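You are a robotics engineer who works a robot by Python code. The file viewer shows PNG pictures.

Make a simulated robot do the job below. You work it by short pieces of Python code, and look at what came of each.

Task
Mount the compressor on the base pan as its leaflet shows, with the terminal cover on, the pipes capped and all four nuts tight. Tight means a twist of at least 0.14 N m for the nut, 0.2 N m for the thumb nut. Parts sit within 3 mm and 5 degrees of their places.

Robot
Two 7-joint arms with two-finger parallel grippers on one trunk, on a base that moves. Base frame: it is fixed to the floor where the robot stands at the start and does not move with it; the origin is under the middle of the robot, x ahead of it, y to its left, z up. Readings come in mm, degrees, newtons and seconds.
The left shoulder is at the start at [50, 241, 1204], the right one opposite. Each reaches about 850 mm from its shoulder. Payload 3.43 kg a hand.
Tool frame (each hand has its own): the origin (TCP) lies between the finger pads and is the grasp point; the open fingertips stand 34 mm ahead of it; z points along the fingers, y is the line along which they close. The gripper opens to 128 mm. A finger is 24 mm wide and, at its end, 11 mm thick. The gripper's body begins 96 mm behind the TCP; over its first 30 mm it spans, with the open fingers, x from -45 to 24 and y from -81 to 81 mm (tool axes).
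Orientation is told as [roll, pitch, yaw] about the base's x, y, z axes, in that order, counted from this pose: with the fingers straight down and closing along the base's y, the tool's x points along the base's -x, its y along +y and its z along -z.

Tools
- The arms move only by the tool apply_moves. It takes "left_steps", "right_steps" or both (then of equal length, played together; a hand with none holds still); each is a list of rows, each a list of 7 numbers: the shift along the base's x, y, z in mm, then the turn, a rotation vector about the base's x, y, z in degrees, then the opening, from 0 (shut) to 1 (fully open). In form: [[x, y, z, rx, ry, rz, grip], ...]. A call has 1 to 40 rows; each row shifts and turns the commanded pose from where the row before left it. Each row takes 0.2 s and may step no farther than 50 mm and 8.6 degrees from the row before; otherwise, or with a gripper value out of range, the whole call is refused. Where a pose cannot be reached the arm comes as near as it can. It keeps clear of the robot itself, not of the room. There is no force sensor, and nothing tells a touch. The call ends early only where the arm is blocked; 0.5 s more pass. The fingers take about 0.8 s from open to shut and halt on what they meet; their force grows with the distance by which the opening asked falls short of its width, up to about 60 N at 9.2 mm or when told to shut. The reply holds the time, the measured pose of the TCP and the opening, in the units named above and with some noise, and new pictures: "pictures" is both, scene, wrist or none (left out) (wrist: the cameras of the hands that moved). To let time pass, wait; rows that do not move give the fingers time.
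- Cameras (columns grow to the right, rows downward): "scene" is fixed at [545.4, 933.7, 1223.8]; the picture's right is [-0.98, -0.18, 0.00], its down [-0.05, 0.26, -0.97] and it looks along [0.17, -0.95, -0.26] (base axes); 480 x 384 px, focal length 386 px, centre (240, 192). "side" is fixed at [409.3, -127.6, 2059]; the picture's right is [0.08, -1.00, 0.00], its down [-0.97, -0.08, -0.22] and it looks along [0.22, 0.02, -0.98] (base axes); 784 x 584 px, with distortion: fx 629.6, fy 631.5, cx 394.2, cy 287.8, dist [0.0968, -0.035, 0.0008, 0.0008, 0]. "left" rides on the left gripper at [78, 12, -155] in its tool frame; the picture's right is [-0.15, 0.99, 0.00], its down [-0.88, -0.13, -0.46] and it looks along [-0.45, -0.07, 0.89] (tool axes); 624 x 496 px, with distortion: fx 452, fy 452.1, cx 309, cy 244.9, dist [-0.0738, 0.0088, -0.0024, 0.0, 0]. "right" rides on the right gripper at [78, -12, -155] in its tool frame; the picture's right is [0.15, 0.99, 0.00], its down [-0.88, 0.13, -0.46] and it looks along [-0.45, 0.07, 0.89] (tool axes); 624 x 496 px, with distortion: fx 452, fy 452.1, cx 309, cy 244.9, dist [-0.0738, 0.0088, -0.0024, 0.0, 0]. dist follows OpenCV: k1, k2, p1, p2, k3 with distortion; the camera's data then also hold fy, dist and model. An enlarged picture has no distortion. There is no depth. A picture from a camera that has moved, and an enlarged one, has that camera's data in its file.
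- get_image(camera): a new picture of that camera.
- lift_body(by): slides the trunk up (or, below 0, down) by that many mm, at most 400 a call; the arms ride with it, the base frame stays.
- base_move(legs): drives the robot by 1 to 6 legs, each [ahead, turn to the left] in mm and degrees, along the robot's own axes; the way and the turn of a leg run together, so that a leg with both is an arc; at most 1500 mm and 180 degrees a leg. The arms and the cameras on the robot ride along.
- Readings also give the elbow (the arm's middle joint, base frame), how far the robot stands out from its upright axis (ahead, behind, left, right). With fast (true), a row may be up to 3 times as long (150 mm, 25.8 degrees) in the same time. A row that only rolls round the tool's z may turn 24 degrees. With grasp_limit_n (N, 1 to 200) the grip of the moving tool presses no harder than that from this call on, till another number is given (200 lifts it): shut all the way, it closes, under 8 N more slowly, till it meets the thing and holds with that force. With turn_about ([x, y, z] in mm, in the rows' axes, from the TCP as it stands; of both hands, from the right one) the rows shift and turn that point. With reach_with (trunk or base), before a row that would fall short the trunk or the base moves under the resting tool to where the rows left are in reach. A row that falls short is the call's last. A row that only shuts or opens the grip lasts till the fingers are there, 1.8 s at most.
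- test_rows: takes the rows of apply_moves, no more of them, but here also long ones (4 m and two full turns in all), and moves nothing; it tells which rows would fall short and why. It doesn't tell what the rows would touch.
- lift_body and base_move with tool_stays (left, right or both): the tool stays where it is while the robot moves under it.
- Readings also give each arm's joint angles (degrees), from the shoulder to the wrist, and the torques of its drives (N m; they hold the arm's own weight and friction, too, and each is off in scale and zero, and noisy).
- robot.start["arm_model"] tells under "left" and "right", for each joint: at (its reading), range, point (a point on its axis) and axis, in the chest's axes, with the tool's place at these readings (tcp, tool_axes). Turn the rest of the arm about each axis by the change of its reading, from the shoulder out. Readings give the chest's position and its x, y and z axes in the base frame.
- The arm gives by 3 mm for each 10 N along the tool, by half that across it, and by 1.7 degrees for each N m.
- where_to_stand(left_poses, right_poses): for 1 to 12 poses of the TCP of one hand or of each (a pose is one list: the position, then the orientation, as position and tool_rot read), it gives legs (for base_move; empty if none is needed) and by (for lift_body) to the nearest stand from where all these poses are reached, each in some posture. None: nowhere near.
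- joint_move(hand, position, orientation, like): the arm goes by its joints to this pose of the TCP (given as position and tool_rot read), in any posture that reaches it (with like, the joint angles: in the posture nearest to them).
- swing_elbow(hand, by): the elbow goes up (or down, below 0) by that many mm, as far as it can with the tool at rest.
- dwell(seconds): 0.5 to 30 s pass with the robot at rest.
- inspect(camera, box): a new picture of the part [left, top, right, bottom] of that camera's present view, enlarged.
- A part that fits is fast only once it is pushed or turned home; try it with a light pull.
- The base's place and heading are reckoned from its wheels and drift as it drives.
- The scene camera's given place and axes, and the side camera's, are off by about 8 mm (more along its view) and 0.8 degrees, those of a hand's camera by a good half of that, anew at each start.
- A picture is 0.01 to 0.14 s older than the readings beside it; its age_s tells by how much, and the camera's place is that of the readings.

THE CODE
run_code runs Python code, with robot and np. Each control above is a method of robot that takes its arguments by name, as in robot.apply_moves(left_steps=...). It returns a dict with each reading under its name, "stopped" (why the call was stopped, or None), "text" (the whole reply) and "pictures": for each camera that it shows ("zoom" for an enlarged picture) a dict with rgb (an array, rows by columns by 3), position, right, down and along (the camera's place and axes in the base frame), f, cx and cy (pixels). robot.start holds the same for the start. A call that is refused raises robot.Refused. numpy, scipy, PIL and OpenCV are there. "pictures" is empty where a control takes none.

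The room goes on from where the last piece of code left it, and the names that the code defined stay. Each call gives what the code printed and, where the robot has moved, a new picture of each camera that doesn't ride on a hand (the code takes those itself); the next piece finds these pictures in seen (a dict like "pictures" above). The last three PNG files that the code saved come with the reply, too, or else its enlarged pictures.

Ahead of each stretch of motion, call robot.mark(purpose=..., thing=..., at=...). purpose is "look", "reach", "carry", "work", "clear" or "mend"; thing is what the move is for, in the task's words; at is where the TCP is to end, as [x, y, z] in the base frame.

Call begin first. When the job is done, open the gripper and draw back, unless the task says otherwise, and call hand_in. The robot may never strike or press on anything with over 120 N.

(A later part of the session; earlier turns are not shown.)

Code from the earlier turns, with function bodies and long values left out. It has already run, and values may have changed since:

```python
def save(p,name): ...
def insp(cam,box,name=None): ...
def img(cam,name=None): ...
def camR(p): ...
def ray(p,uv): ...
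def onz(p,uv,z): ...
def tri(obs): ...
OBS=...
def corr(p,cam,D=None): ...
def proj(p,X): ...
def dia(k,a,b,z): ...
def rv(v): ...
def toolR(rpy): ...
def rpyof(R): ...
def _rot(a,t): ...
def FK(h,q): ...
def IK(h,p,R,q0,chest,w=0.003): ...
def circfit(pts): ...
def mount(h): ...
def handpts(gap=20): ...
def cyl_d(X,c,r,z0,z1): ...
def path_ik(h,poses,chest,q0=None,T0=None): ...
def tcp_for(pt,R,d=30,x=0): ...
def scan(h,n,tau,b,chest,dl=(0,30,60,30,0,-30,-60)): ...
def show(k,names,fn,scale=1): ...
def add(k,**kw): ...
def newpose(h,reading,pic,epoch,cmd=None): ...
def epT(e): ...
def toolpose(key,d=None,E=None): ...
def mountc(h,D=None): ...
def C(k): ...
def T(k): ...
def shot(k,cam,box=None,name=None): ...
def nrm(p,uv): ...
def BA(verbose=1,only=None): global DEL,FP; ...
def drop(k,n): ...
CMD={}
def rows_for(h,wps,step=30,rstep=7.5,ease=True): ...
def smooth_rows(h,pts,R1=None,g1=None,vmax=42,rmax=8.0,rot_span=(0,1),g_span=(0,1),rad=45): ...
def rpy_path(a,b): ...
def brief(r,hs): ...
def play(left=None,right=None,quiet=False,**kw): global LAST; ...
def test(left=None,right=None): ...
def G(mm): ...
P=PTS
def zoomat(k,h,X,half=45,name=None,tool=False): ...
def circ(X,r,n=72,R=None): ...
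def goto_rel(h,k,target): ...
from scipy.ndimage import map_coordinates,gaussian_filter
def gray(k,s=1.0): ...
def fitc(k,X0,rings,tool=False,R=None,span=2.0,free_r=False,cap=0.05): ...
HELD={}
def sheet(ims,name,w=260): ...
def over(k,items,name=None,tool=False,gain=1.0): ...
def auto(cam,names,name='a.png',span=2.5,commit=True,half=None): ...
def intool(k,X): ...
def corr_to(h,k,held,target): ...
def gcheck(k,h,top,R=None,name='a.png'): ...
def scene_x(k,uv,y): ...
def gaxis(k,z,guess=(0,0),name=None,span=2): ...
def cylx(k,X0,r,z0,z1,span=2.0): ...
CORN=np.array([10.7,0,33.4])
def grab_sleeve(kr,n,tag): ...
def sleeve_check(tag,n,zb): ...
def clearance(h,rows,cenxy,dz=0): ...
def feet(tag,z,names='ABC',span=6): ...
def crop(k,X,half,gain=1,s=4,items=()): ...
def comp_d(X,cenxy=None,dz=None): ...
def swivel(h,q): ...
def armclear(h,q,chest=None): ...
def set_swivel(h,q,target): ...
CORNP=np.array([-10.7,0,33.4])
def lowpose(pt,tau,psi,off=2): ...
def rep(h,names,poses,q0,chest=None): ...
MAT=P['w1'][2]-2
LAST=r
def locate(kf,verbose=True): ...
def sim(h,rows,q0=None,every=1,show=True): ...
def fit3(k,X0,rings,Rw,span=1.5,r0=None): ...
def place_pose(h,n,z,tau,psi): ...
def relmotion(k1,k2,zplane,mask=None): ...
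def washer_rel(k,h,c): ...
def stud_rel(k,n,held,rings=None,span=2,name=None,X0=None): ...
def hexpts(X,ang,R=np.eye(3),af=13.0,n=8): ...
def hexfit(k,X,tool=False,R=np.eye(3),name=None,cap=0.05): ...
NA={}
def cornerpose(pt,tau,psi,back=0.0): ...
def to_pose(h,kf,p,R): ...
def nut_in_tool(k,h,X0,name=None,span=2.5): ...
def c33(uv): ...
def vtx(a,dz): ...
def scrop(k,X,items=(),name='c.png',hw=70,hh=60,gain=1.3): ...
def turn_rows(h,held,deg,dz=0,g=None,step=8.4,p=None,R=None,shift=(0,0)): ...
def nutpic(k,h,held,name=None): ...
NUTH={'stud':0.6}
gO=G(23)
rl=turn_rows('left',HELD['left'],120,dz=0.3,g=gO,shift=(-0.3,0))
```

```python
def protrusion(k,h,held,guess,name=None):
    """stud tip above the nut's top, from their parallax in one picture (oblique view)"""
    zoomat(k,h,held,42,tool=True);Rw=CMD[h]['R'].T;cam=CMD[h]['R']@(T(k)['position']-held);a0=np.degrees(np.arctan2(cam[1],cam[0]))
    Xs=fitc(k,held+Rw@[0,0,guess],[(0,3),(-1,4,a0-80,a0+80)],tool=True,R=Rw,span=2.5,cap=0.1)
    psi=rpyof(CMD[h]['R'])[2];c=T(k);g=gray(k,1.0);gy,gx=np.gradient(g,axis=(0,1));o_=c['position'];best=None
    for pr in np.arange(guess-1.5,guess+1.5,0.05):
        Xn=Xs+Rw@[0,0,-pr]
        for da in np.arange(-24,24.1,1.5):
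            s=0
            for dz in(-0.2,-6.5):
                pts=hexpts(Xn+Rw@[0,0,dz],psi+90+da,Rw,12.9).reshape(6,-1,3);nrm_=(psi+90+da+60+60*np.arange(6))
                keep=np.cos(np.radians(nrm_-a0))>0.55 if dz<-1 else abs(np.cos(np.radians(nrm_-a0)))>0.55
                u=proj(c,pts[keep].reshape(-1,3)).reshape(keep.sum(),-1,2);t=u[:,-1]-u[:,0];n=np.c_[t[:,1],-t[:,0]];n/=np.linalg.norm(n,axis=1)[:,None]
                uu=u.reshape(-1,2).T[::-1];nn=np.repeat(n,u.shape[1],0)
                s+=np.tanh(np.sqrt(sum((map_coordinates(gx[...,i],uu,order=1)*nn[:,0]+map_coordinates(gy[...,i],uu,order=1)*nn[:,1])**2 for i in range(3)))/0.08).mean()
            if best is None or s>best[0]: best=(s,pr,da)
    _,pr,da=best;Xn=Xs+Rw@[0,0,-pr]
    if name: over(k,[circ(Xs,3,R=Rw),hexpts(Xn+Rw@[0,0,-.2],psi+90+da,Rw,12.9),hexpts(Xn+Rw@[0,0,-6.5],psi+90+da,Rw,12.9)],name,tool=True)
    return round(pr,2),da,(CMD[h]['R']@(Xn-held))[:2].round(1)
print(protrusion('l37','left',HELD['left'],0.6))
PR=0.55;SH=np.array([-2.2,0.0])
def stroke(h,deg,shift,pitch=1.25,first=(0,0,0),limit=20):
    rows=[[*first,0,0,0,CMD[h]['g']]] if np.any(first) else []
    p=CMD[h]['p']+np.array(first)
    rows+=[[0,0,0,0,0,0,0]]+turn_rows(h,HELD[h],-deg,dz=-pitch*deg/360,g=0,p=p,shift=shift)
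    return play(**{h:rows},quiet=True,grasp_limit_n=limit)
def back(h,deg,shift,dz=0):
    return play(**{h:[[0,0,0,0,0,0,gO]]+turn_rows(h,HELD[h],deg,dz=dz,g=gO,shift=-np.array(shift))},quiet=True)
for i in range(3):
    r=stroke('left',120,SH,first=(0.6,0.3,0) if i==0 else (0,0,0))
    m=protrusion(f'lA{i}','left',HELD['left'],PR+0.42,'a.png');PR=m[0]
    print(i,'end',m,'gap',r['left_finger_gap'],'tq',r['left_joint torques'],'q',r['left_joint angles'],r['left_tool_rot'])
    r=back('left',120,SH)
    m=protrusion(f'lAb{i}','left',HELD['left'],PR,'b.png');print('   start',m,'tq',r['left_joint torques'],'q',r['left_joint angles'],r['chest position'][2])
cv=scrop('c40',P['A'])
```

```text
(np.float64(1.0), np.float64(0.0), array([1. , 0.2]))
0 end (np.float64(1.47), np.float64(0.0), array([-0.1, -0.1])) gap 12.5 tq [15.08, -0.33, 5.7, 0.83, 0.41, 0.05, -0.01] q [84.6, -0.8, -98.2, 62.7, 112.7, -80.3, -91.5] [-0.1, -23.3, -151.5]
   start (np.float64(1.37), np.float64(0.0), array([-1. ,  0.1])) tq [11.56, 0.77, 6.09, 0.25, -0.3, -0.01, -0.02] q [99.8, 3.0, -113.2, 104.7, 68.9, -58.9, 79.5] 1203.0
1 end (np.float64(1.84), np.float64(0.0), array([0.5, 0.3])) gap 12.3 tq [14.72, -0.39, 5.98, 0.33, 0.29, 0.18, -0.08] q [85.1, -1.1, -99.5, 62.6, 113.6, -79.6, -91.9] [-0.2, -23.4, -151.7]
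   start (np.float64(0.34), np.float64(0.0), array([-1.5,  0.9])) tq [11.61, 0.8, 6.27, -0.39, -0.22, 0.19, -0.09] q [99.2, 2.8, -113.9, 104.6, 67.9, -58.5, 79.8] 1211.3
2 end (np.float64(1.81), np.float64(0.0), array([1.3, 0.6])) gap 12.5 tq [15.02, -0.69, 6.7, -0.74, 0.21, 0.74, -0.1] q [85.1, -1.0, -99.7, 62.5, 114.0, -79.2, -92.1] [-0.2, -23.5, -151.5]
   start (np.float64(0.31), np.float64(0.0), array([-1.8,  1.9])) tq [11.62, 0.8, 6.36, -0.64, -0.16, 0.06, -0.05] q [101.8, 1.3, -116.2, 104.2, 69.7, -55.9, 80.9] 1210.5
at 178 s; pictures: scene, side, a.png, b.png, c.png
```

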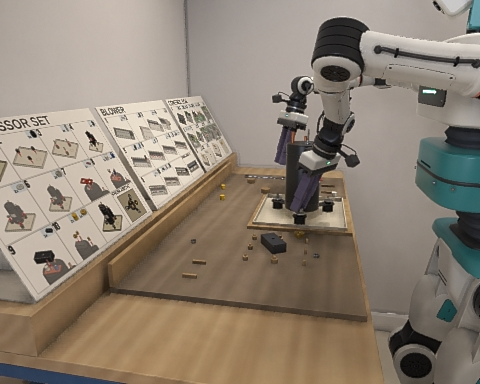

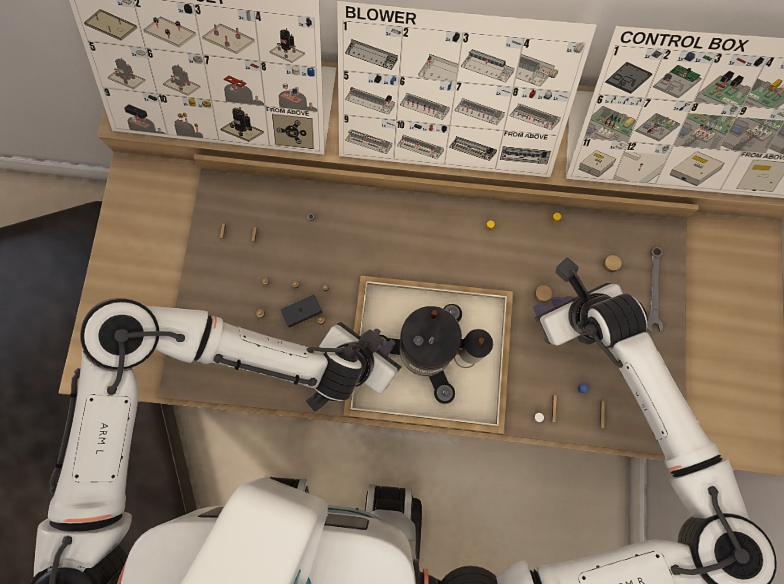

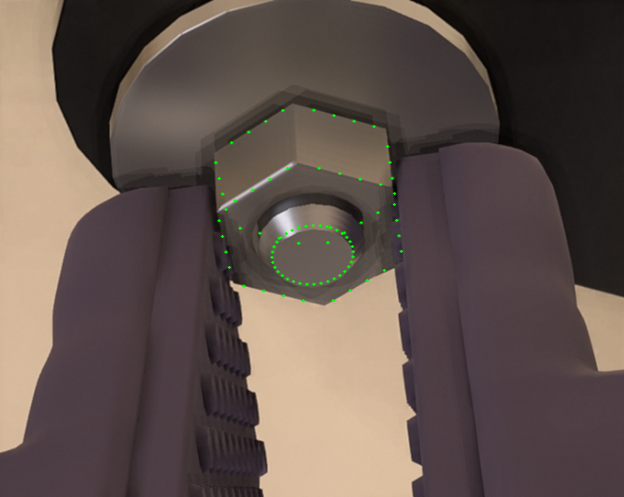

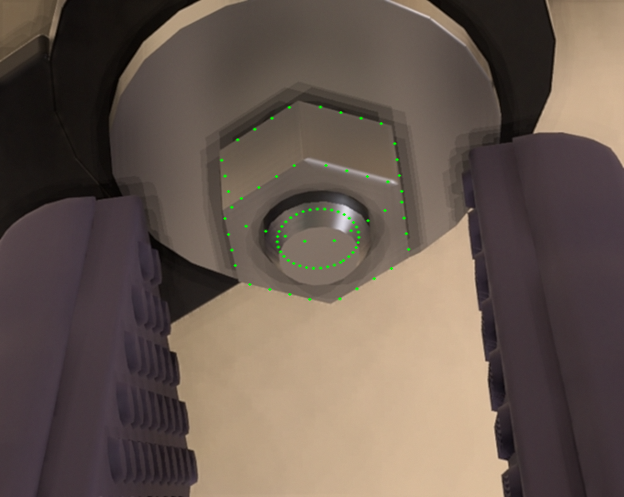

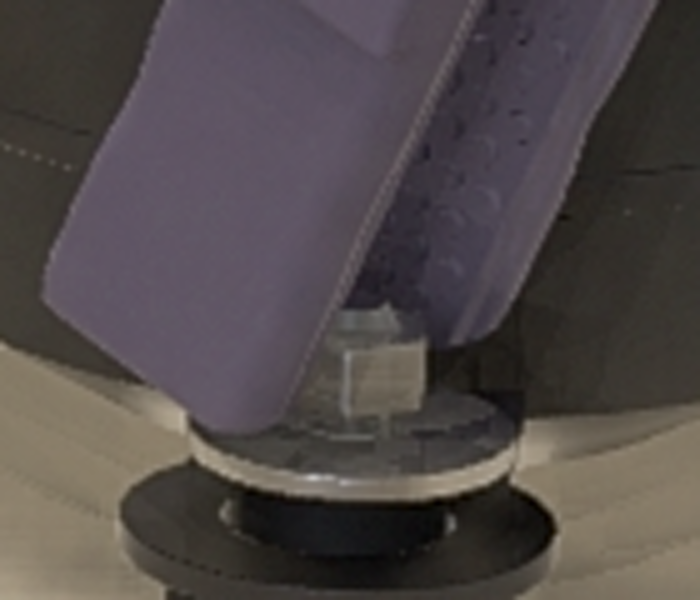

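```python
def edgescore(c,gx,gy,U,cap=0.08):
    u=proj(c,U.reshape(-1,3)).reshape(U.shape[0],-1,2);t=np.gradient(u,axis=1);n=np.stack([t[...,1],-t[...,0]],-1);n/=np.linalg.norm(n,axis=-1)[...,None]
    uu=u.reshape(-1,2).T[::-1];nn=n.reshape(-1,2)
    return np.tanh(np.sqrt(sum((map_coordinates(gx[...,i],uu,order=1)*nn[:,0]+map_coordinates(gy[...,i],uu,order=1)*nn[:,1])**2 for i in range(3)))/cap).mean()
def protrusion(k,h,held,guess,name=None,new=True):
    if new: zoomat(k,h,held,42,tool=True)
    Rw=CMD[h]['R'].T if new else RWS[k];RWS[k]=Rw;cam=Rw.T@(T(k)['position']-held);a0=np.degrees(np.arctan2(cam[1],cam[0]))
    psi=rpyof(Rw.T)[2];c=T(k);g=gray(k,1.2);gy,gx=np.gradient(g,axis=(0,1))
    def hs(dx,dy,da):
        s=0;Xn=held+Rw@[dx,dy,0]
        for dz in(-0.2,-6.5):
            pts=hexpts(Xn+Rw@[0,0,dz],psi+90+da,Rw,12.9).reshape(6,-1,3);cs=np.cos(np.radians(psi+150+da+60*np.arange(6)-a0))
            keep=cs>0.45 if dz<-1 else abs(cs)>0.45
            s+=edgescore(c,gx,gy,pts[keep])
        return s
    b=max((hs(x,y,a),x,y,a) for x in np.arange(-3,3.1,.3) for y in np.arange(-3,3.1,.3) for a in(-12,0))
    b=max((hs(b[1]+x,b[2]+y,a),b[1]+x,b[2]+y,a) for x in np.arange(-.3,.31,.1) for y in np.arange(-.3,.31,.1) for a in np.arange(-24,25,3))
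    b=max((hs(b[1]+x,b[2]+y,b[3]+a),b[1]+x,b[2]+y,b[3]+a) for x in(-.05,0,.05) for y in(-.05,0,.05) for a in np.arange(-2,2.1,1))
    Xn=held+Rw@[b[1],b[2],0];da=b[3]
    ar=lambda r,a,b_,z:(Xn+np.c_[r*np.cos(np.radians(np.linspace(a,b_,50))),r*np.sin(np.radians(np.linspace(a,b_,50))),np.full(50,z)]@Rw.T)[None]
    pr=max((edgescore(c,gx,gy,ar(3,0,355,z))+edgescore(c,gx,gy,ar(4,a0-80,a0+80,z-1)),z) for z in np.arange(guess-.7,guess+.7,.03))[1]
    if name: over(k,[circ(Xn+Rw@[0,0,pr],3,R=Rw),hexpts(Xn+Rw@[0,0,-.2],psi+90+da,Rw,12.9),hexpts(Xn+Rw@[0,0,-6.5],psi+90+da,Rw,12.9)],name,tool=True)
    return round(float(pr),2),float(da),np.round([b[1],b[2]],1)
RWS={}
m=protrusion('lAc','left',HELD['left'],2.2);print(m);PR=m[0]
for i in range(4):
    r=stroke('left',120,SH,first=(-0.8,0.1,-0.5) if i==0 else (0,0,0))
    m=protrusion(f'lA{i+3}','left',HELD['left'],PR+0.42,'a.png');PR=m[0]
    print(i,'end',m,'gap',r['left_finger_gap'],'tq',r['left_joint torques'],r['left_tool_rot'])
    if abs(m[1])>4 or r['left_finger_gap']>13: print('resistance');break
    r=back('left',120,SH)
    m=protrusion(f'lAb{i+3}','left',HELD['left'],PR,'b.png');print('   start',m,'tq',r['left_joint torques'],'q',r['left_joint angles'],r['chest position'][2])
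cv=scrop('c41',P['A'])
```

```text
(1.92, 0.0, array([-0.8,  1.1]))
0 end (2.24, -1.0, array([0.9, 0.4])) gap 12.4 tq [14.32, -0.45, 6.16, 0.24, 0.52, 0.21, -0.05] [-0.2, -23.4, -151.5]
   start (2.26, 0.0, array([-0.5,  1.6])) tq [11.73, 1.13, 5.62, -0.81, -0.32, -0.05, 0.0] q [104.3, -0.1, -118.9, 104.2, 71.2, -52.6, 82.3] 1210.6
1 end (2.56, 0.0, array([1.5, 0.7])) gap 12.5 tq [14.8, -0.55, 6.26, 0.46, 0.42, 0.44, -0.06] [-0.2, -23.3, -151.7]
   start (2.61, 0.0, array([-0.3, -0. ])) tq [12.36, 2.35, 5.61, -0.7, -0.26, 0.13, -0.01] q [106.6, -1.4, -121.1, 104.5, 72.1, -50.2, 84.0] 1211.1
2 end (3.0, 0.0, array([0.5, 0.2])) gap 12.3 tq [13.71, -1.47, 6.15, 1.78, 1.35, -0.33, -0.09] [0.3, -23.6, -151.7]
   start (3.05, 0.0, array([0.2, 0.9])) tq [11.32, 2.2, 5.51, -1.36, -0.23, -0.02, -0.04] q [109.1, -3.2, -123.7, 104.4, 73.6, -46.9, 85.4] 1213.2
3 end (3.38, 0.0, array([0.7, 0.2])) gap 12.1 tq [13.61, -1.59, 6.49, 0.99, 1.19, -0.24, -0.09] [0.2, -23.1, -151.7]
   start (3.4, 0.0, array([-1.2,  1.2])) tq [11.42, 2.36, 4.91, -1.59, -0.16, 0.04, -0.11] q [112.6, -5.6, -126.5, 104.3, 76.0, -43.2, 86.6] 1211.4
at 214 s; pictures: scene, side, a.png, b.png, c.png
```

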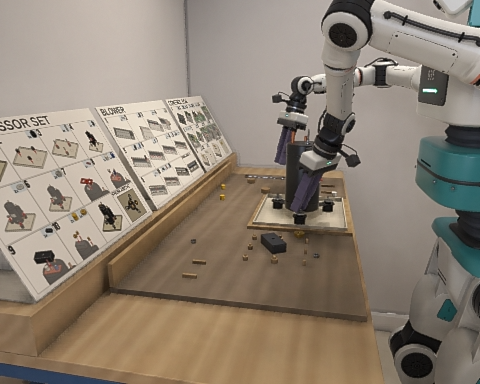

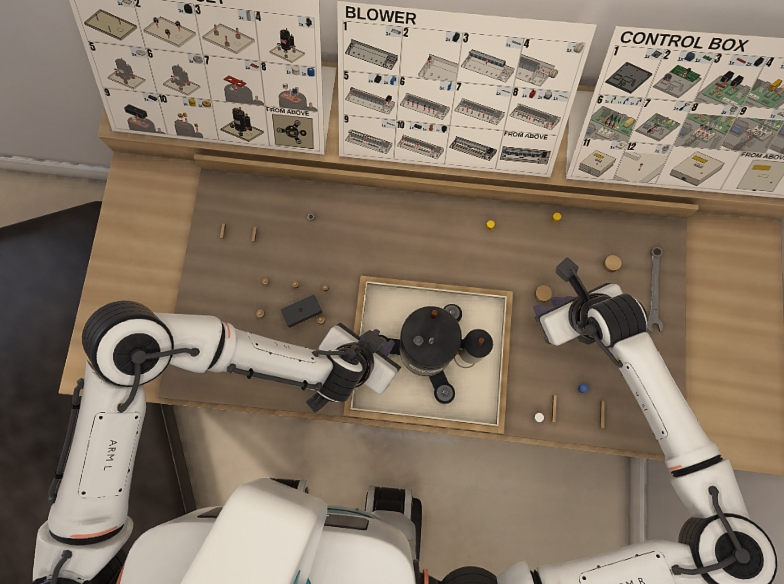

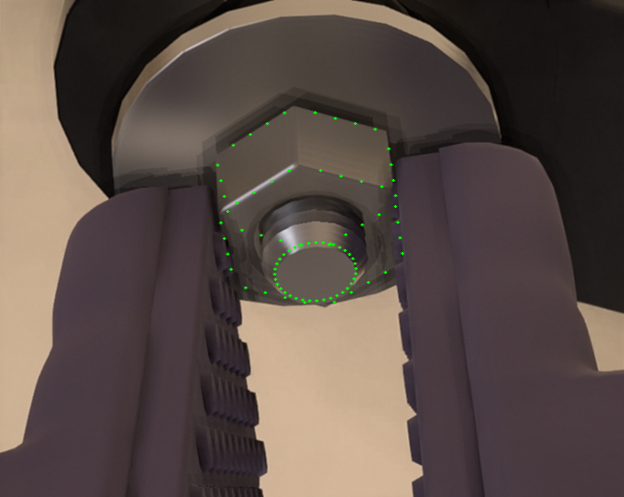

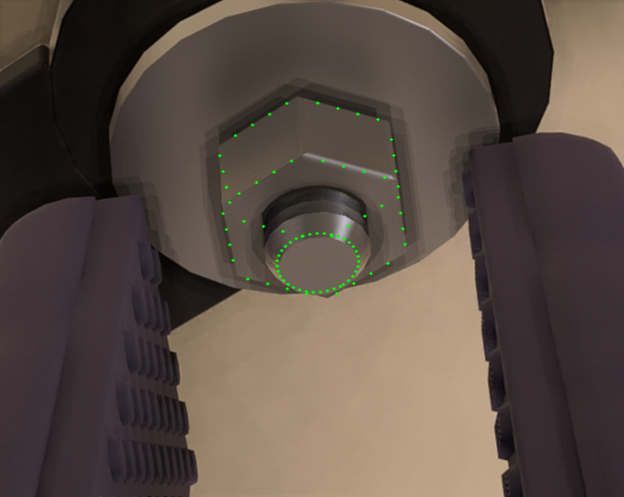

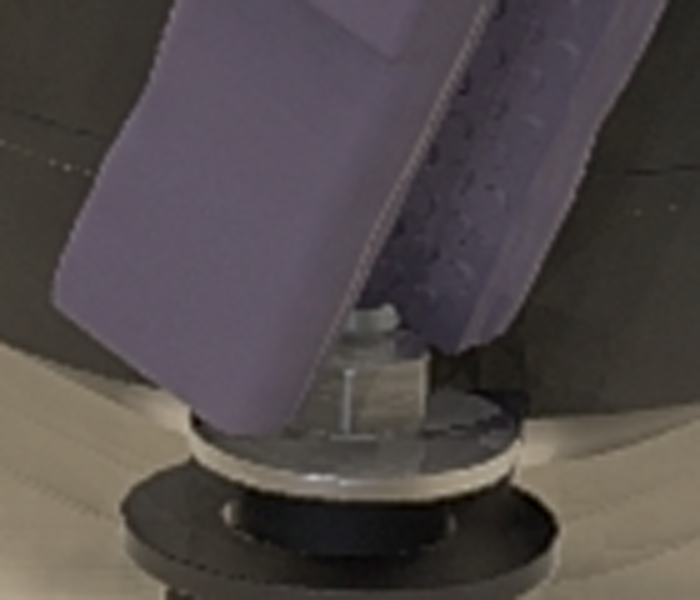

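```python
for i in range(2):
    r=stroke('left',120,SH+[-0.2,0.2],first=(0,0.2,-1.2) if i==0 else (0,0,0))
    m=protrusion(f'lA{i+7}','left',HELD['left'],PR+0.38,'a.png');PR=m[0]
    print(i,'end',m,'gap',r['left_finger_gap'],'tq',r['left_joint torques'],r['left_tool_rot'],r['left_position'])
    if abs(m[1])>4 or r['left_finger_gap']>13: print('resistance');break
    r=back('left',120,SH+[-0.2,0.2])
    m=protrusion(f'lAb{i+7}','left',HELD['left'],PR,'b.png');print('   start',m,'tq',r['left_joint torques'],'q',r['left_joint angles'],r['chest position'][2],r['left_position'],CMD['left']['p'])
cv=scrop('c42',P['A'])
```

```text
0 end (3.9, 0.0, array([0.4, 0.1])) gap 12.4 tq [13.57, -0.96, 5.89, 0.95, 1.0, -0.66, -0.11] [-0.2, -23.6, -151.3] [570.4, -86.5, 907.0]
   start (3.86, 0.0, array([-0.8,  0.2])) tq [11.2, 1.96, 5.14, -1.36, -0.16, 0.0, -0.11] q [111.7, -4.9, -125.9, 104.4, 75.1, -44.0, 86.5] 1212.8 [561.9, -83.8, 908.7] [562.57 -85.35 905.6 ]
1 end (4.27, 0.0, array([0.9, 0.4])) gap 12.4 tq [13.29, -1.28, 6.12, 1.21, 1.09, -0.65, -0.07] [0.3, -23.6, -151.5] [571.5, -85.0, 908.3]
   start (4.35, 0.0, array([-0.9,  0.9])) tq [11.72, 2.44, 5.19, -0.97, -0.24, 0.03, -0.08] q [110.7, -4.4, -125.4, 104.3, 74.3, -44.7, 86.3] 1211.4 [561.4, -85.0, 908.6] [562.57 -85.35 905.19]
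at 232 s; pictures: scene, side, a.png, b.png, c.png
```

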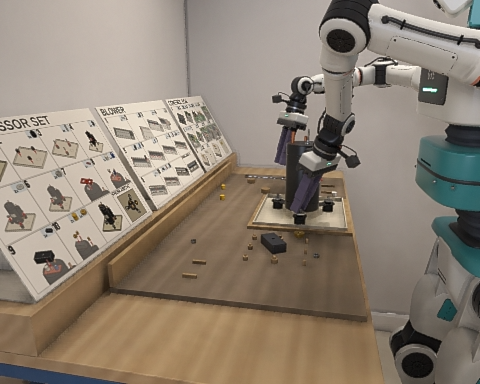

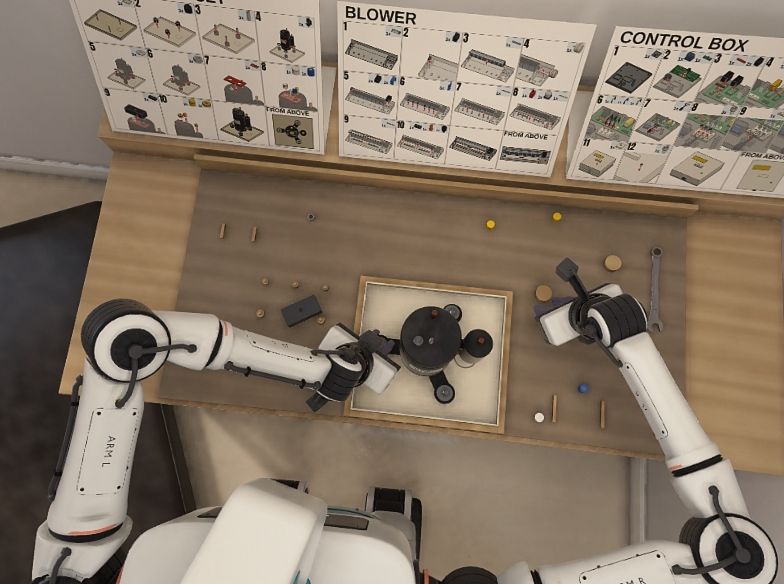

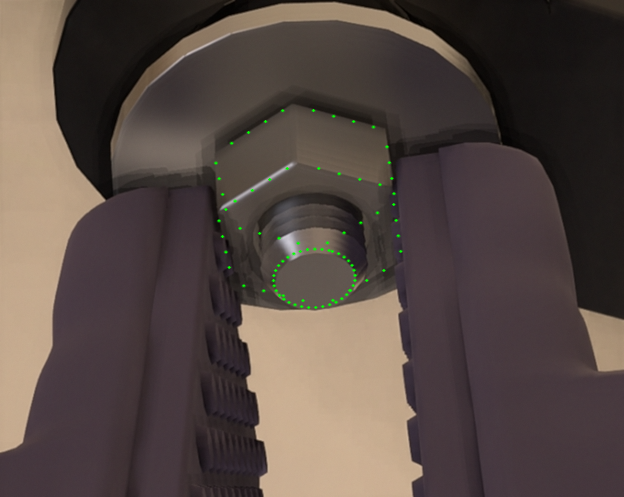

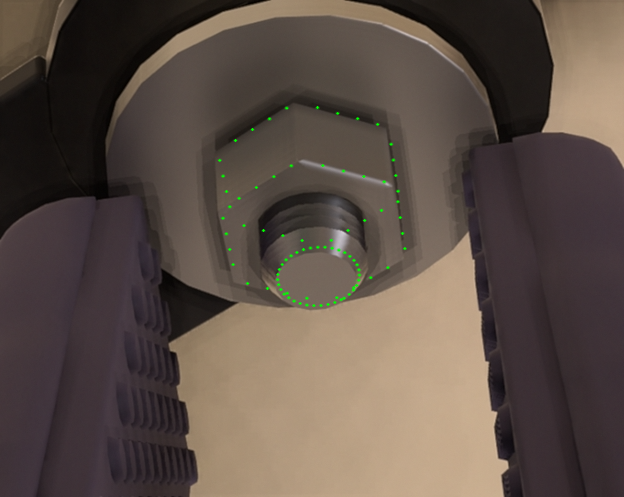

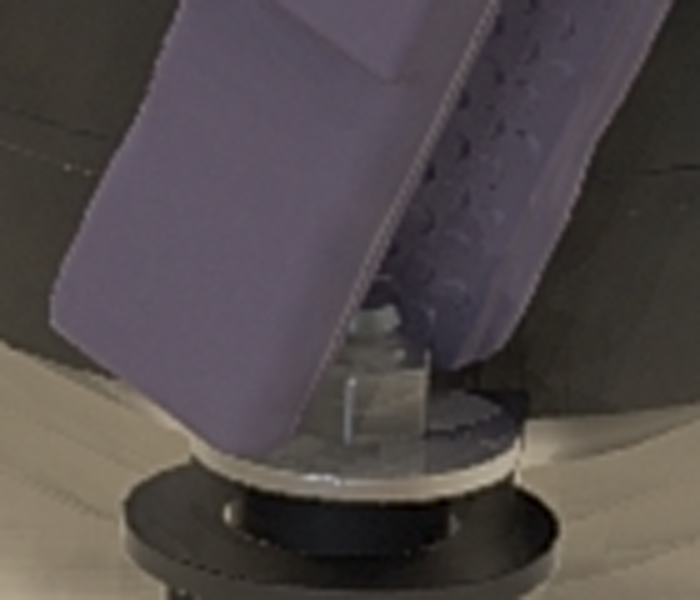

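```python
def tighten(h,total,shift,tag,step=12,limit=35,first=(0,0,0),target=0.28,oblique=True):
    rows=([[*first,0,0,0,CMD[h]['g']]] if np.any(first) else [])+[[0]*7]
    r=play(**{h:rows},quiet=True,grasp_limit_n=limit);t0=r[h+'_joint torques'][6];print('grip',r[h+'_finger_gap'],r[h+'_joint torques']);done=0
    while done<total-1:
        d=min(step,total-done)
        r=play(**{h:turn_rows(h,HELD[h],-d,dz=-1.25*d/360*.6,g=0,shift=np.array(shift)*d/total)},quiet=True);done+=d
        t=r[h+'_joint torques'];print(done,'gap',r[h+'_finger_gap'],'tq',t[3:],'yaw',r[h+'_tool_rot'][2],round(rpyof(CMD[h]['R'])[2],1))
        if abs(t[6]-t0)>target or r[h+'_finger_gap']>13.2: return done
    return None
done=tighten('left',120,SH+[-0.2,0.2],'lA',first=(-0.5,0.5,0));print(done)
print(protrusion('lA10','left',HELD['left'],4.5,'a.png'))
```

```text
grip 12.1 [11.65, 2.78, 5.14, -1.2, -0.35, 0.05, -0.04]
12 gap 12.1 tq [-0.18, -0.03, 0.24, -0.05] yaw -43.6 -43.6
24 gap 12.1 tq [-0.1, 0.2, 0.27, 0.0] yaw -55.6 -55.6
36 gap 12.1 tq [0.23, 0.23, 0.43, 0.07] yaw -67.7 -67.6
48 gap 12.1 tq [0.7, 0.34, 0.02, -0.05] yaw -79.6 -79.6
60 gap 12.1 tq [1.49, 0.65, -0.07, -0.09] yaw -91.5 -91.6
72 gap 12.1 tq [1.44, 0.82, -0.15, -0.09] yaw -103.7 -103.6
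84 gap 12.1 tq [1.88, 1.1, -0.52, -0.07] yaw -115.7 -115.6
96 gap 12.1 tq [1.44, 1.18, -0.53, -0.11] yaw -127.8 -127.6
108 gap 12.1 tq [1.37, 1.13, -0.63, -0.12] yaw -139.4 -139.6
120 gap 12.1 tq [2.45, 1.3, -0.92, -0.09] yaw -151.4 -151.6
None
(4.58, -1.0, array([0.3, 0.1]))
at 240 s; pictures: scene, side, a.png
```

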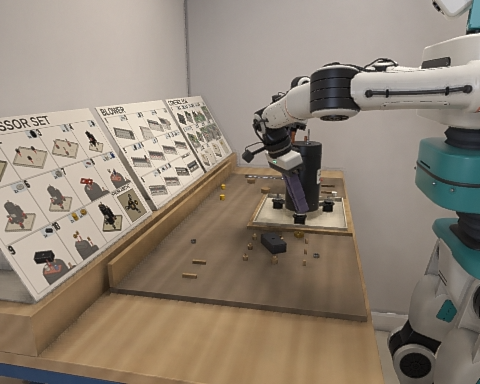

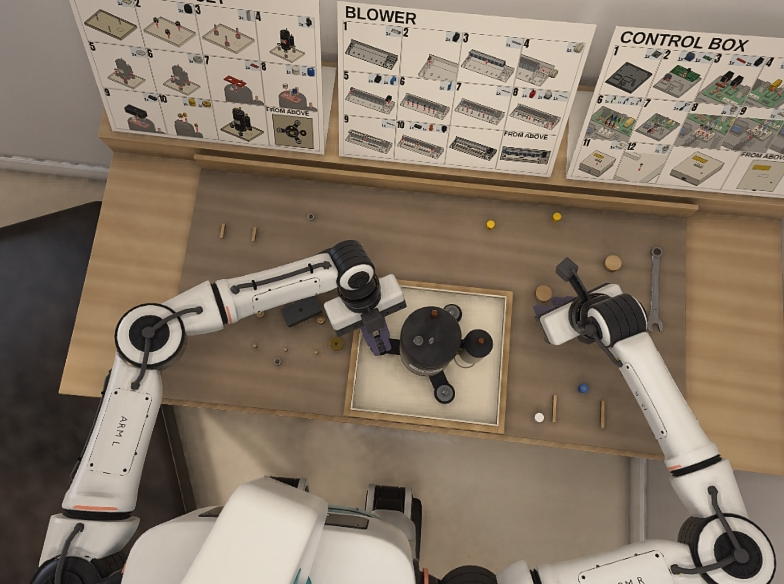

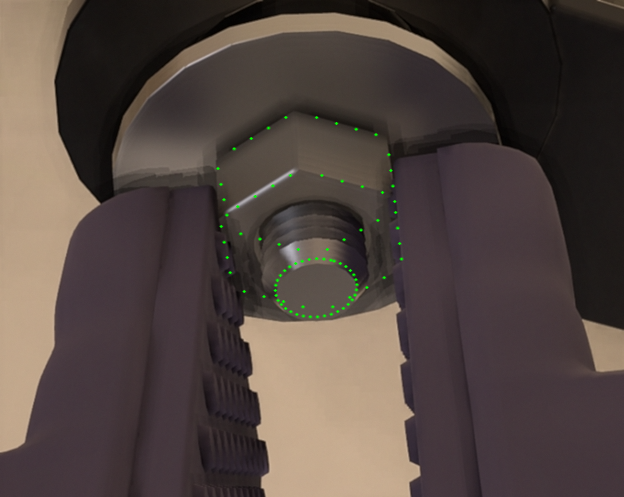

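```python
r=play([[0,0,0,0,0,0,gO]],quiet=True);m=protrusion('lA10o','left',HELD['left'],4.6);print('relaxed at end',m,r['left_joint torques'])
r=play(turn_rows('left',HELD['left'],120,g=gO,shift=-(SH+[-0.2,0.2])),quiet=True)
m2=protrusion('lA10b','left',HELD['left'],4.6,'b.png');print('start',m2)
sh=SH+[-0.2,0.2]+0.7*(m[2]-m2[2]);print(sh)
done=tighten('left',120,sh,'lA',first=(*(0.6*m2[2]),0));print(done)
print(protrusion('lA11','left',HELD['left'],4.9,'a.png'));cv=scrop('c43',P['A'])
```

```text
relaxed at end (4.62, 1.0, array([2.7, 0.4])) [13.95, -0.58, 5.87, -0.26, 0.56, -0.11, -0.09]
start (4.56, -1.0, array([-0.2,  0.8]))
[-0.37 -0.08]
grip 11.8 [12.06, 3.44, 4.83, -1.89, -0.46, -0.22, -0.06]
12 gap 11.8 tq [-1.66, -0.33, -0.15, -0.07] yaw -43.6 -43.6
24 gap 11.8 tq [-2.82, -0.47, 0.1, -0.09] yaw -55.7 -55.6
36 gap 11.8 tq [-2.05, -0.29, 0.51, -0.08] yaw -67.5 -67.6
48 gap 11.8 tq [-1.51, -0.24, 0.51, -0.15] yaw -79.6 -79.6
60 gap 11.8 tq [-2.12, -0.07, 0.88, -0.13] yaw -91.2 -91.6
72 gap 11.8 tq [-0.75, 0.26, 0.94, 0.03] yaw -103.5 -103.6
84 gap 11.8 tq [0.21, 0.84, 0.43, -0.03] yaw -115.5 -115.6
96 gap 11.8 tq [1.88, 1.47, 0.31, -0.09] yaw -127.4 -127.6
108 gap 11.8 tq [0.84, 1.45, -0.07, -0.08] yaw -139.4 -139.6
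120 gap 11.8 tq [1.17, 1.36, -0.58, -0.16] yaw -151.4 -151.6
None
(5.01, -2.0, array([-0.2, -0.2]))
at 255 s; pictures: scene, side, b.png, a.png, c.png
```

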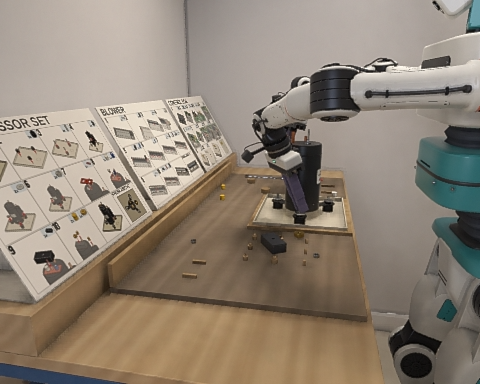

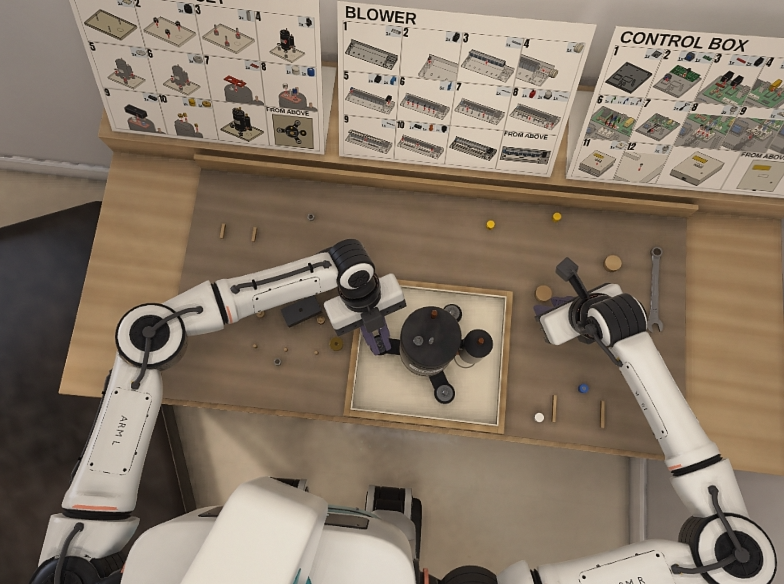

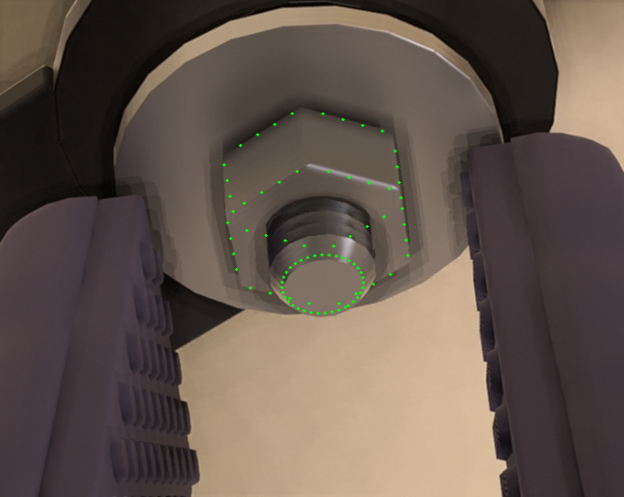

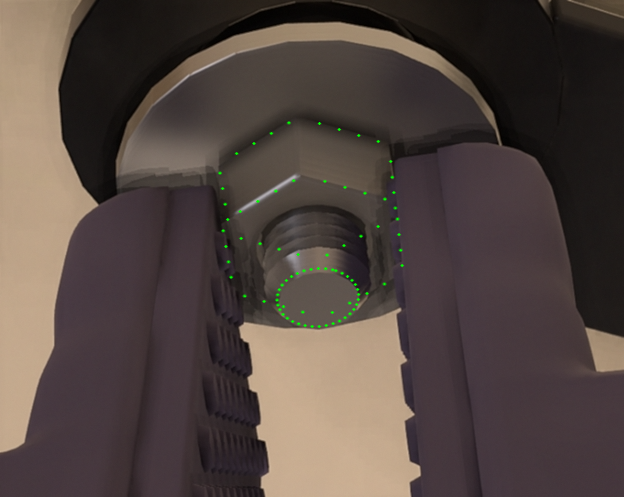

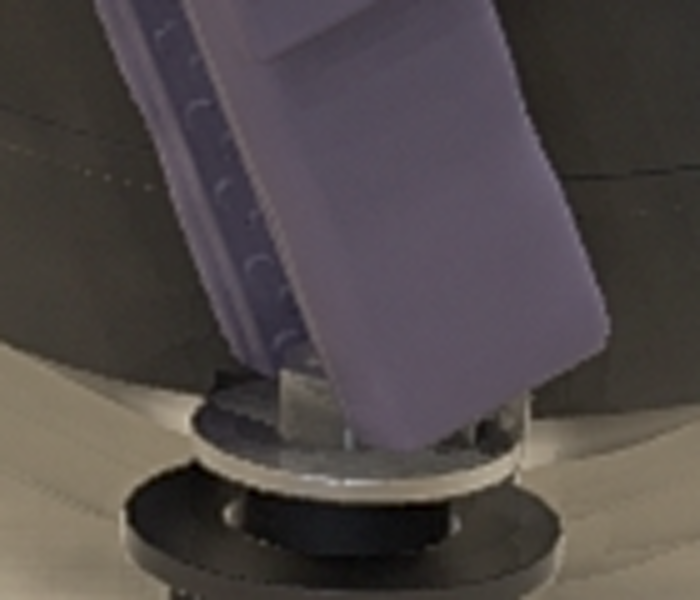

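```python
r=play([[0,0,0,0,0,0,gO]],quiet=True);m=protrusion('lA11o','left',HELD['left'],5.0);print('relaxed at end',m,r['left_joint torques'])
r=play(turn_rows('left',HELD['left'],120,g=gO,shift=-sh),quiet=True)
m2=protrusion('lA11b','left',HELD['left'],5.0,'b.png');print('start',m2)
sh=sh+0.6*(m[2]-m2[2]);print(sh)
done=tighten('left',120,sh,'lA',step=8,first=(*(0.6*m2[2]),0));print(done)
print(protrusion('lA12','left',HELD['left'],5.2,'a.png'));cv=scrop('c44',P['A'])
```

```text
relaxed at end (5.05, 1.0, array([-0.1, -1.3])) [14.87, -0.71, 6.29, -0.02, 0.54, -0.11, -0.01]
start (4.99, 1.0, array([-1.4, -0.8]))
[ 0.41 -0.38]
grip 12.1 [11.84, 1.81, 5.07, -1.08, -0.19, -0.12, -0.03]
8 gap 12.1 tq [-0.68, -0.18, 0.14, -0.19] yaw -39.2 -39.6
16 gap 12.1 tq [-0.92, -0.39, -0.03, -0.25] yaw -47.1 -47.6
24 gap 12.7 tq [-0.92, -0.25, 0.01, -0.36] yaw -55.0 -55.6
24
(5.07, 3.0, array([-0.1,  0.5]))
at 263 s; pictures: scene, side, b.png, a.png, c.png
```

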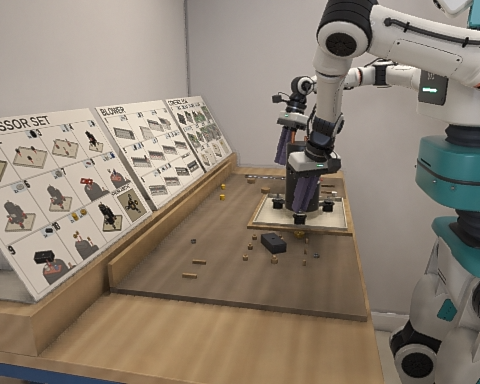

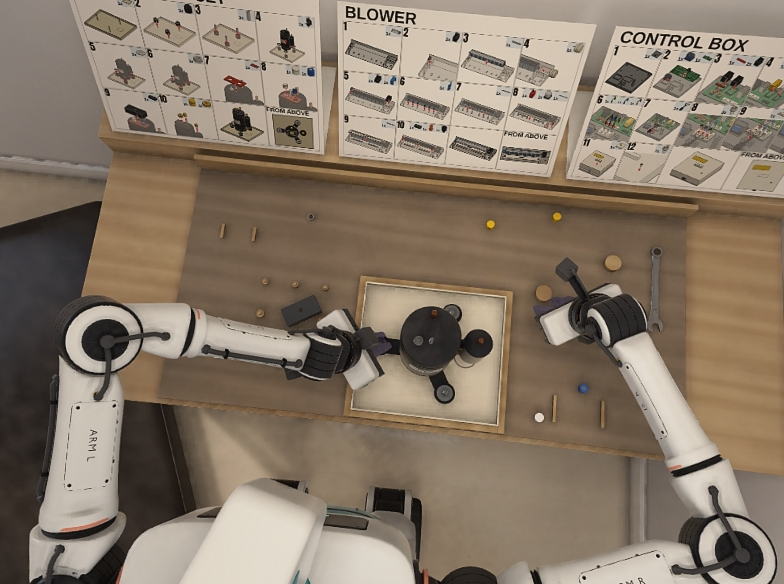

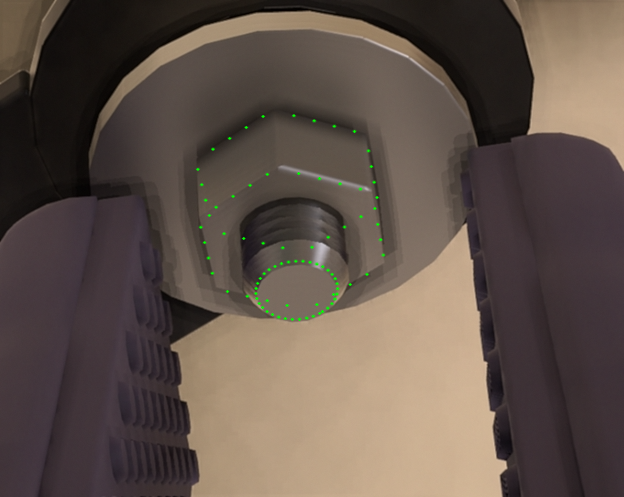

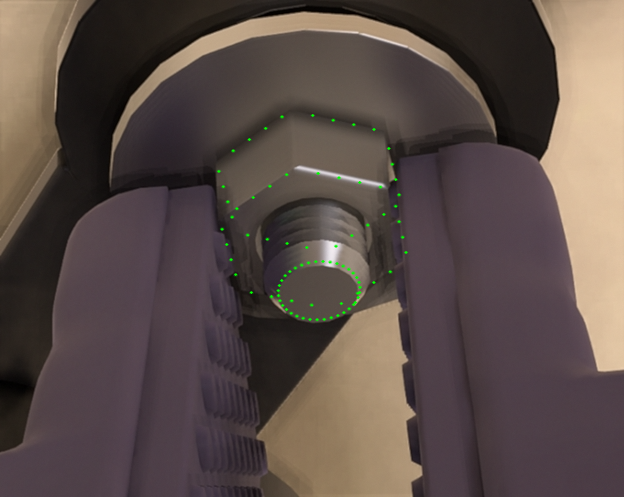

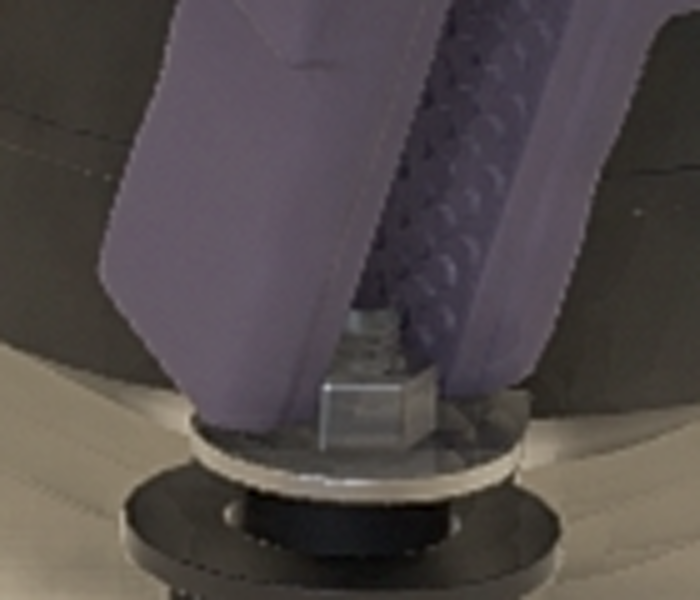

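```python
robot.mark(purpose='clear',thing='nut on the left stud',at=[540,330,1010])
r=play([[0,0,0,0,0,0,G(25)]],quiet=True);print(protrusion('lA13','left',HELD['left'],5.1,'a.png'),r['left_joint torques'])
kk=[o[0] for o in OBS['nut3'] if o[0].startswith('f')];print(kk,[hexfit(k,fitc(k,P['nut3'],[(0,4.4)],span=1.5)) for k in kk])
p0=CMD['left']['p']
rl=smooth_rows('left',[p0+[-10,15,60],[560,330,1010]],rpy_path(rpyof(CMD['left']['R']),[0,0,-30]),G(50),rot_span=(0.2,1),g_span=(0.4,1),rad=40,vmax=42)
qL,_=sim('left',rl)
pn,Rn=cornerpose([*P['nut3'][:2],MAT+26],28,-138,1.0)
qR=np.array(LAST['right_joint angles'])
for sw in(8,20,30):
    print('swivel',sw)
    rr=smooth_rows('right',[[770,-270,1010],[805,-30,1010],pn+[-5,-10,50],pn],rpy_path([0,16,-150],[0,28,-138]),G(22),rot_span=(0.2,0.8),rad=70,vmax=42)
    sim('right',rr+[[0,0,-12,0,0,0,G(22)]]*2,q0=set_swivel('right',qR,sw))
```

```text
(5.06, 4.0, array([-0.2,  0.3])) [12.4, 1.65, 5.31, -1.09, -0.02, 0.26, -0.11]
['f4_nut3', 'f5_nut3', 'f12_nut3', 'f18_nut3', 'f22_nut3'] [np.float64(12.5), np.float64(17.5), np.float64(5.0), np.float64(7.5), np.float64(14.0)]
ik err max 0.0 
 arm [113 136 165 189 214 243 272 302 332 361 387 411 431 447] 
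 hand [ 14  25  49  83 120 158 193 227 260 292 322 349 372 390] 
 end q [ 137.   59. -142.  112.  108.  -73.   10.] swivel 24
swivel 8
ik err max 0.0 
 arm [165 161 160 164 169 166 157 146 136 127 118 107  92  75  58  44  33  27  22] 
 hand [ 71  66  67  77  89  89  90  93 104 114 127 140 151 154 156 153 147 143 139] 
 end q [  79.  -10. -105.   28.  -81.   47.   -5.] swivel 10
swivel 20
ik err max 0.0 
 arm [165 161 160 164 169 168 157 146 140 137 132 123 110  96  79  62  49  41  35] 
 hand [ 71  66  67  77  89  89  90  93 104 114 127 140 151 154 156 153 147 143 139] 
 end q [  83.  -12. -121.   28.  -63.   43.   -7.] swivel 28
swivel 30
ik err max 0.0 
 arm [165 161 160 164 169 168 157 146 140 138 133 125 113  99  82  66  52  44  37] 
 hand [ 71  66  67  77  89  89  90  93 104 114 127 140 151 154 156 153 147 143 139] 
 end q [  84.  -12. -124.   28.  -59.   42.   -7.] swivel 31
at 264 s; pictures: scene, side, a.png
```

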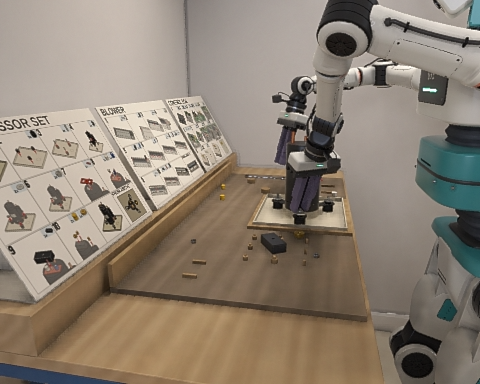

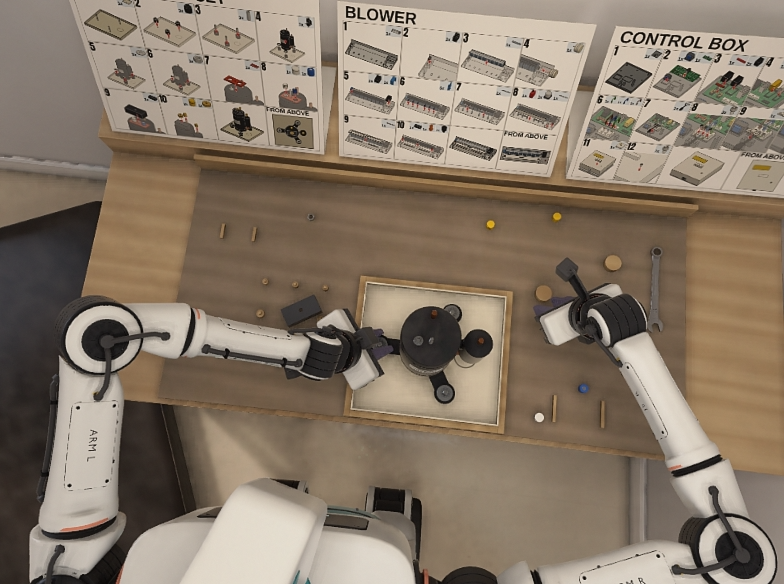

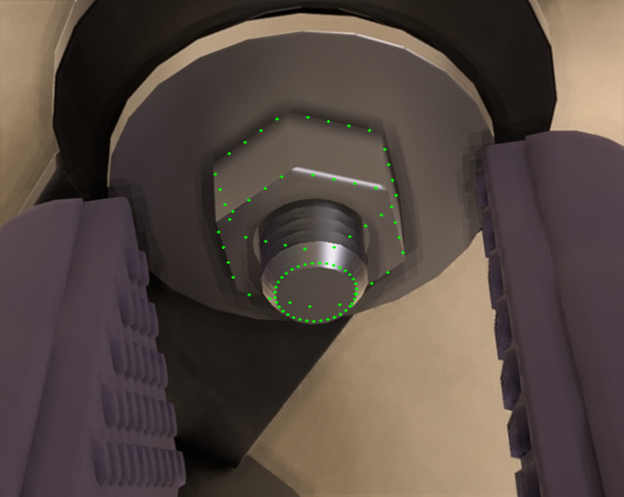

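```python
rl=smooth_rows('left',[p0+[-5,15,60],[650,320,1000]],rpy_path(rpyof(CMD['left']['R']),[0,0,-60]),G(56),rot_span=(0.2,1),g_span=(0.4,1),rad=40,vmax=44)
rr=[[0,0,0,0,0,0,CMD['right']['g']]]*3+smooth_rows('right',[[770,-270,1010],[805,-30,1010],pn+[-5,-10,50],pn],rpy_path([0,16,-150],[0,28,-138]),G(22),rot_span=(0.2,0.8),rad=70,vmax=42)
print(len(rl),len(rr));sim('left',rl)
print(robot.test_rows(left_steps=rl+[[0,0,0,0,0,0,rl[-1][6]]]*(len(rr)-len(rl)),right_steps=rr)['text'])
robot.mark(purpose='reach',thing='second nut',at=list(pn))
r=play(rl,rr)
print('arm clearance',armclear('right',np.array(r['right_joint angles']),np.array([148.3,0,r['chest position'][2]])))
kr,o=auto('right',['nut3'],'a.png');locate(kr)
k=o['nut3'][0];NA['nut3']=hexfit(k,fitc(k,P['nut3'],[(0,4.4)],span=1),name='b.png');print(NA)
zoomat('c45','scene',[570,-175,1090],45,'c.png')
```

```text
13 20
ik err max 0.0 
 arm [114 139 168 193 222 253 286 319 350 379 405 426 441] 
 hand [ 14  27  56  93 133 174 212 250 286 320 350 376 395] 
 end q [ 120.   48. -131.   90.  111.  -74.  -28.] swivel 26
every row is in reach
left t 268.2 pos [649.9, 322.3, 1005.0] cmd [ 650.  320. 1000.] rot [-0.3, 0.1, -60.0] gap 56.2 
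   q [118.4, 49.3, -125.2, 89.4, 108.9, -78.0, -27.5] tq [11.92, -2.67, 6.28, -1.36, 0.06, -0.03, -0.09] elb [393.6, 463.2, 1299.3] chest z 1204.8
right t 268.2 pos [815.5, 73.9, 890.8] cmd [815.9  71.7 891.5] rot [0.0, 27.8, -138.1] gap 23.8 
   q [83.3, -8.6, -104.8, 32.1, -81.0, 49.3, -1.8] tq [17.46, -1.61, 3.74, -1.27, 0.07, -0.48, 0.03] elb [499.9, -177.8, 1165.8] chest z 1204.8
arm clearance 30.847910700937334
nut3 [-1.17  1.17]; 
located [817.02  71.78 891.1 ] [  -0.02   27.84 -138.06] cmd [815.86  71.71 891.48] res 0.4
{'nut1': np.float64(10.0), 'nut2': np.float64(5.0), 'nut3': np.float64(16.5)}
at 268 s; pictures: scene, side, a.png, b.png, c.png
```

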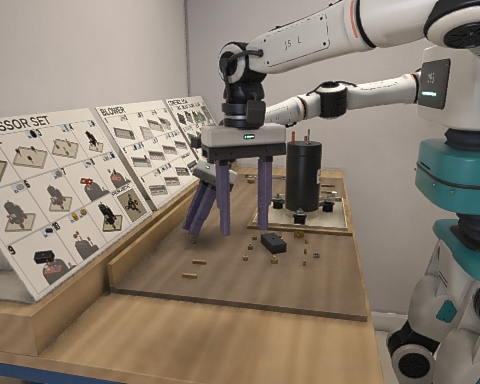

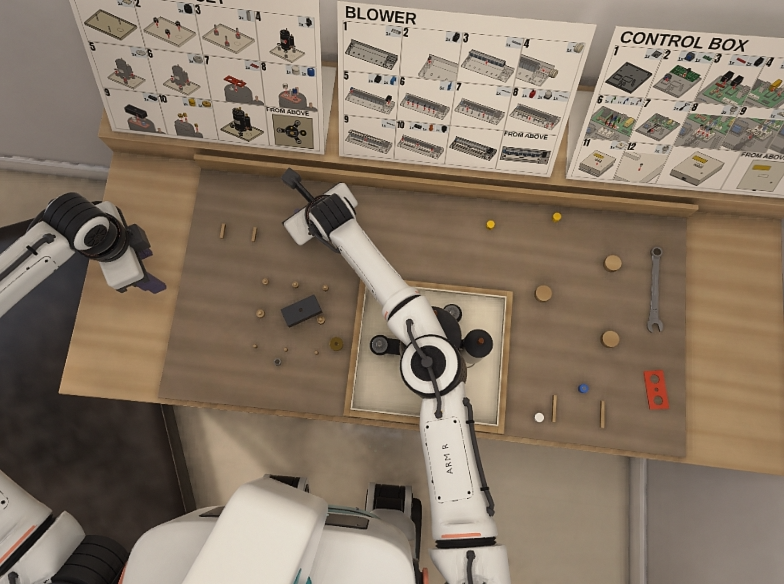

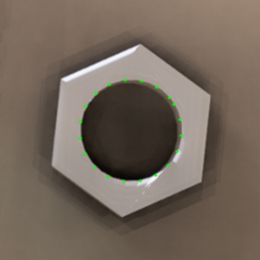

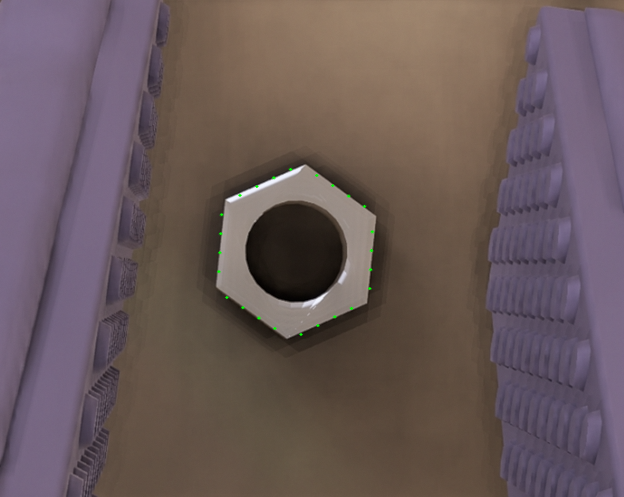

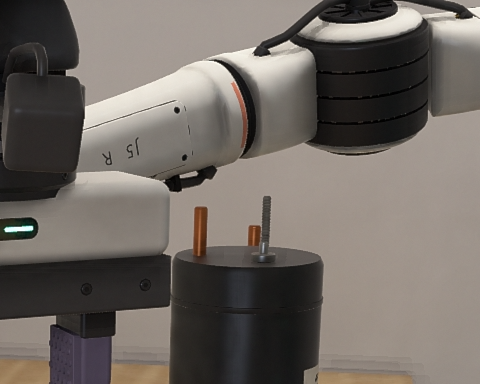

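```python
V=np.array([onz(C(k),uv,P['nut3'][2]) for uv in[(306,165),(376,217),(367,302),(287,338),(216,287),(226,203)]]);c_=V.mean(0)
a=np.degrees(np.angle(np.exp(6j*np.arctan2(*(V-c_)[:,1::-1].T)).mean()))/6;NA['nut3']=(a+30)%60;print(c_,NA['nut3'])
tr,Rr=to_pose('right',kr,*cornerpose([*c_[:2],MAT+2.6],28,NA['nut3']-150,0.8))
robot.mark(purpose='reach',thing='second nut',at=list(tr))
rr=rows_for('right',[(tr+[0,0,11],Rr,G(21),7),(tr,None,G(21),4)]);sim('right',rr)
r=play(None,rr)
def nut_top(k,h,held,name=None,span=2.5):
    zoomat(k,h,held,42,tool=True);Rw=CMD[h]['R'].T;psi=rpyof(CMD[h]['R'])[2]
    X=fitc(k,held,[(0,4.4)],tool=True,R=Rw,span=span,cap=0.1);c=T(k);g=gray(k,1.2);gy,gx=np.gradient(g,axis=(0,1))
    A=np.arange(-30,30,1.);sc=[edgescore(c,gx,gy,hexpts(X,psi+90+da,Rw,12.9).reshape(6,-1,3)) for da in A];da=A[np.argmax(gaussian_filter(np.array(sc),1,mode='wrap'))]
    if name: over(k,[circ(X,4.4,R=Rw),hexpts(X,psi+90+da,Rw,12.9)],name,tool=True)
    return X,da
X,da=nut_top('r60','right',CORNP+CMD['right']['R'].T@[0.5,0.5,3.5],'a.png');print(CMD['right']['R']@(X-CORNP),da)
```

```text
[821.24  76.48 837.08] 13.367532090289156
ik err max 0.0 
 arm [26 22 20 19 17] 
 hand [144 141 140 139 138] 
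 end q [  81.   -9. -105.   30.  -81.   47.   -5.] swivel 10
right t 269.7 pos [814.9, 72.2, 868.1] cmd [815.   71.6 868.5] rot [0.3, 28.1, -136.3] gap 20.6 
   q [80.2, -9.9, -104.2, 28.4, -80.6, 47.6, -6.5] tq [18.06, -1.06, 3.15, -0.75, 0.0, -0.61, 0.03] elb [491.8, -171.6, 1149.8] chest z 1204.8
[0.42 0.38 3.5 ] 0.0
at 270 s; pictures: scene, side, a.png
```

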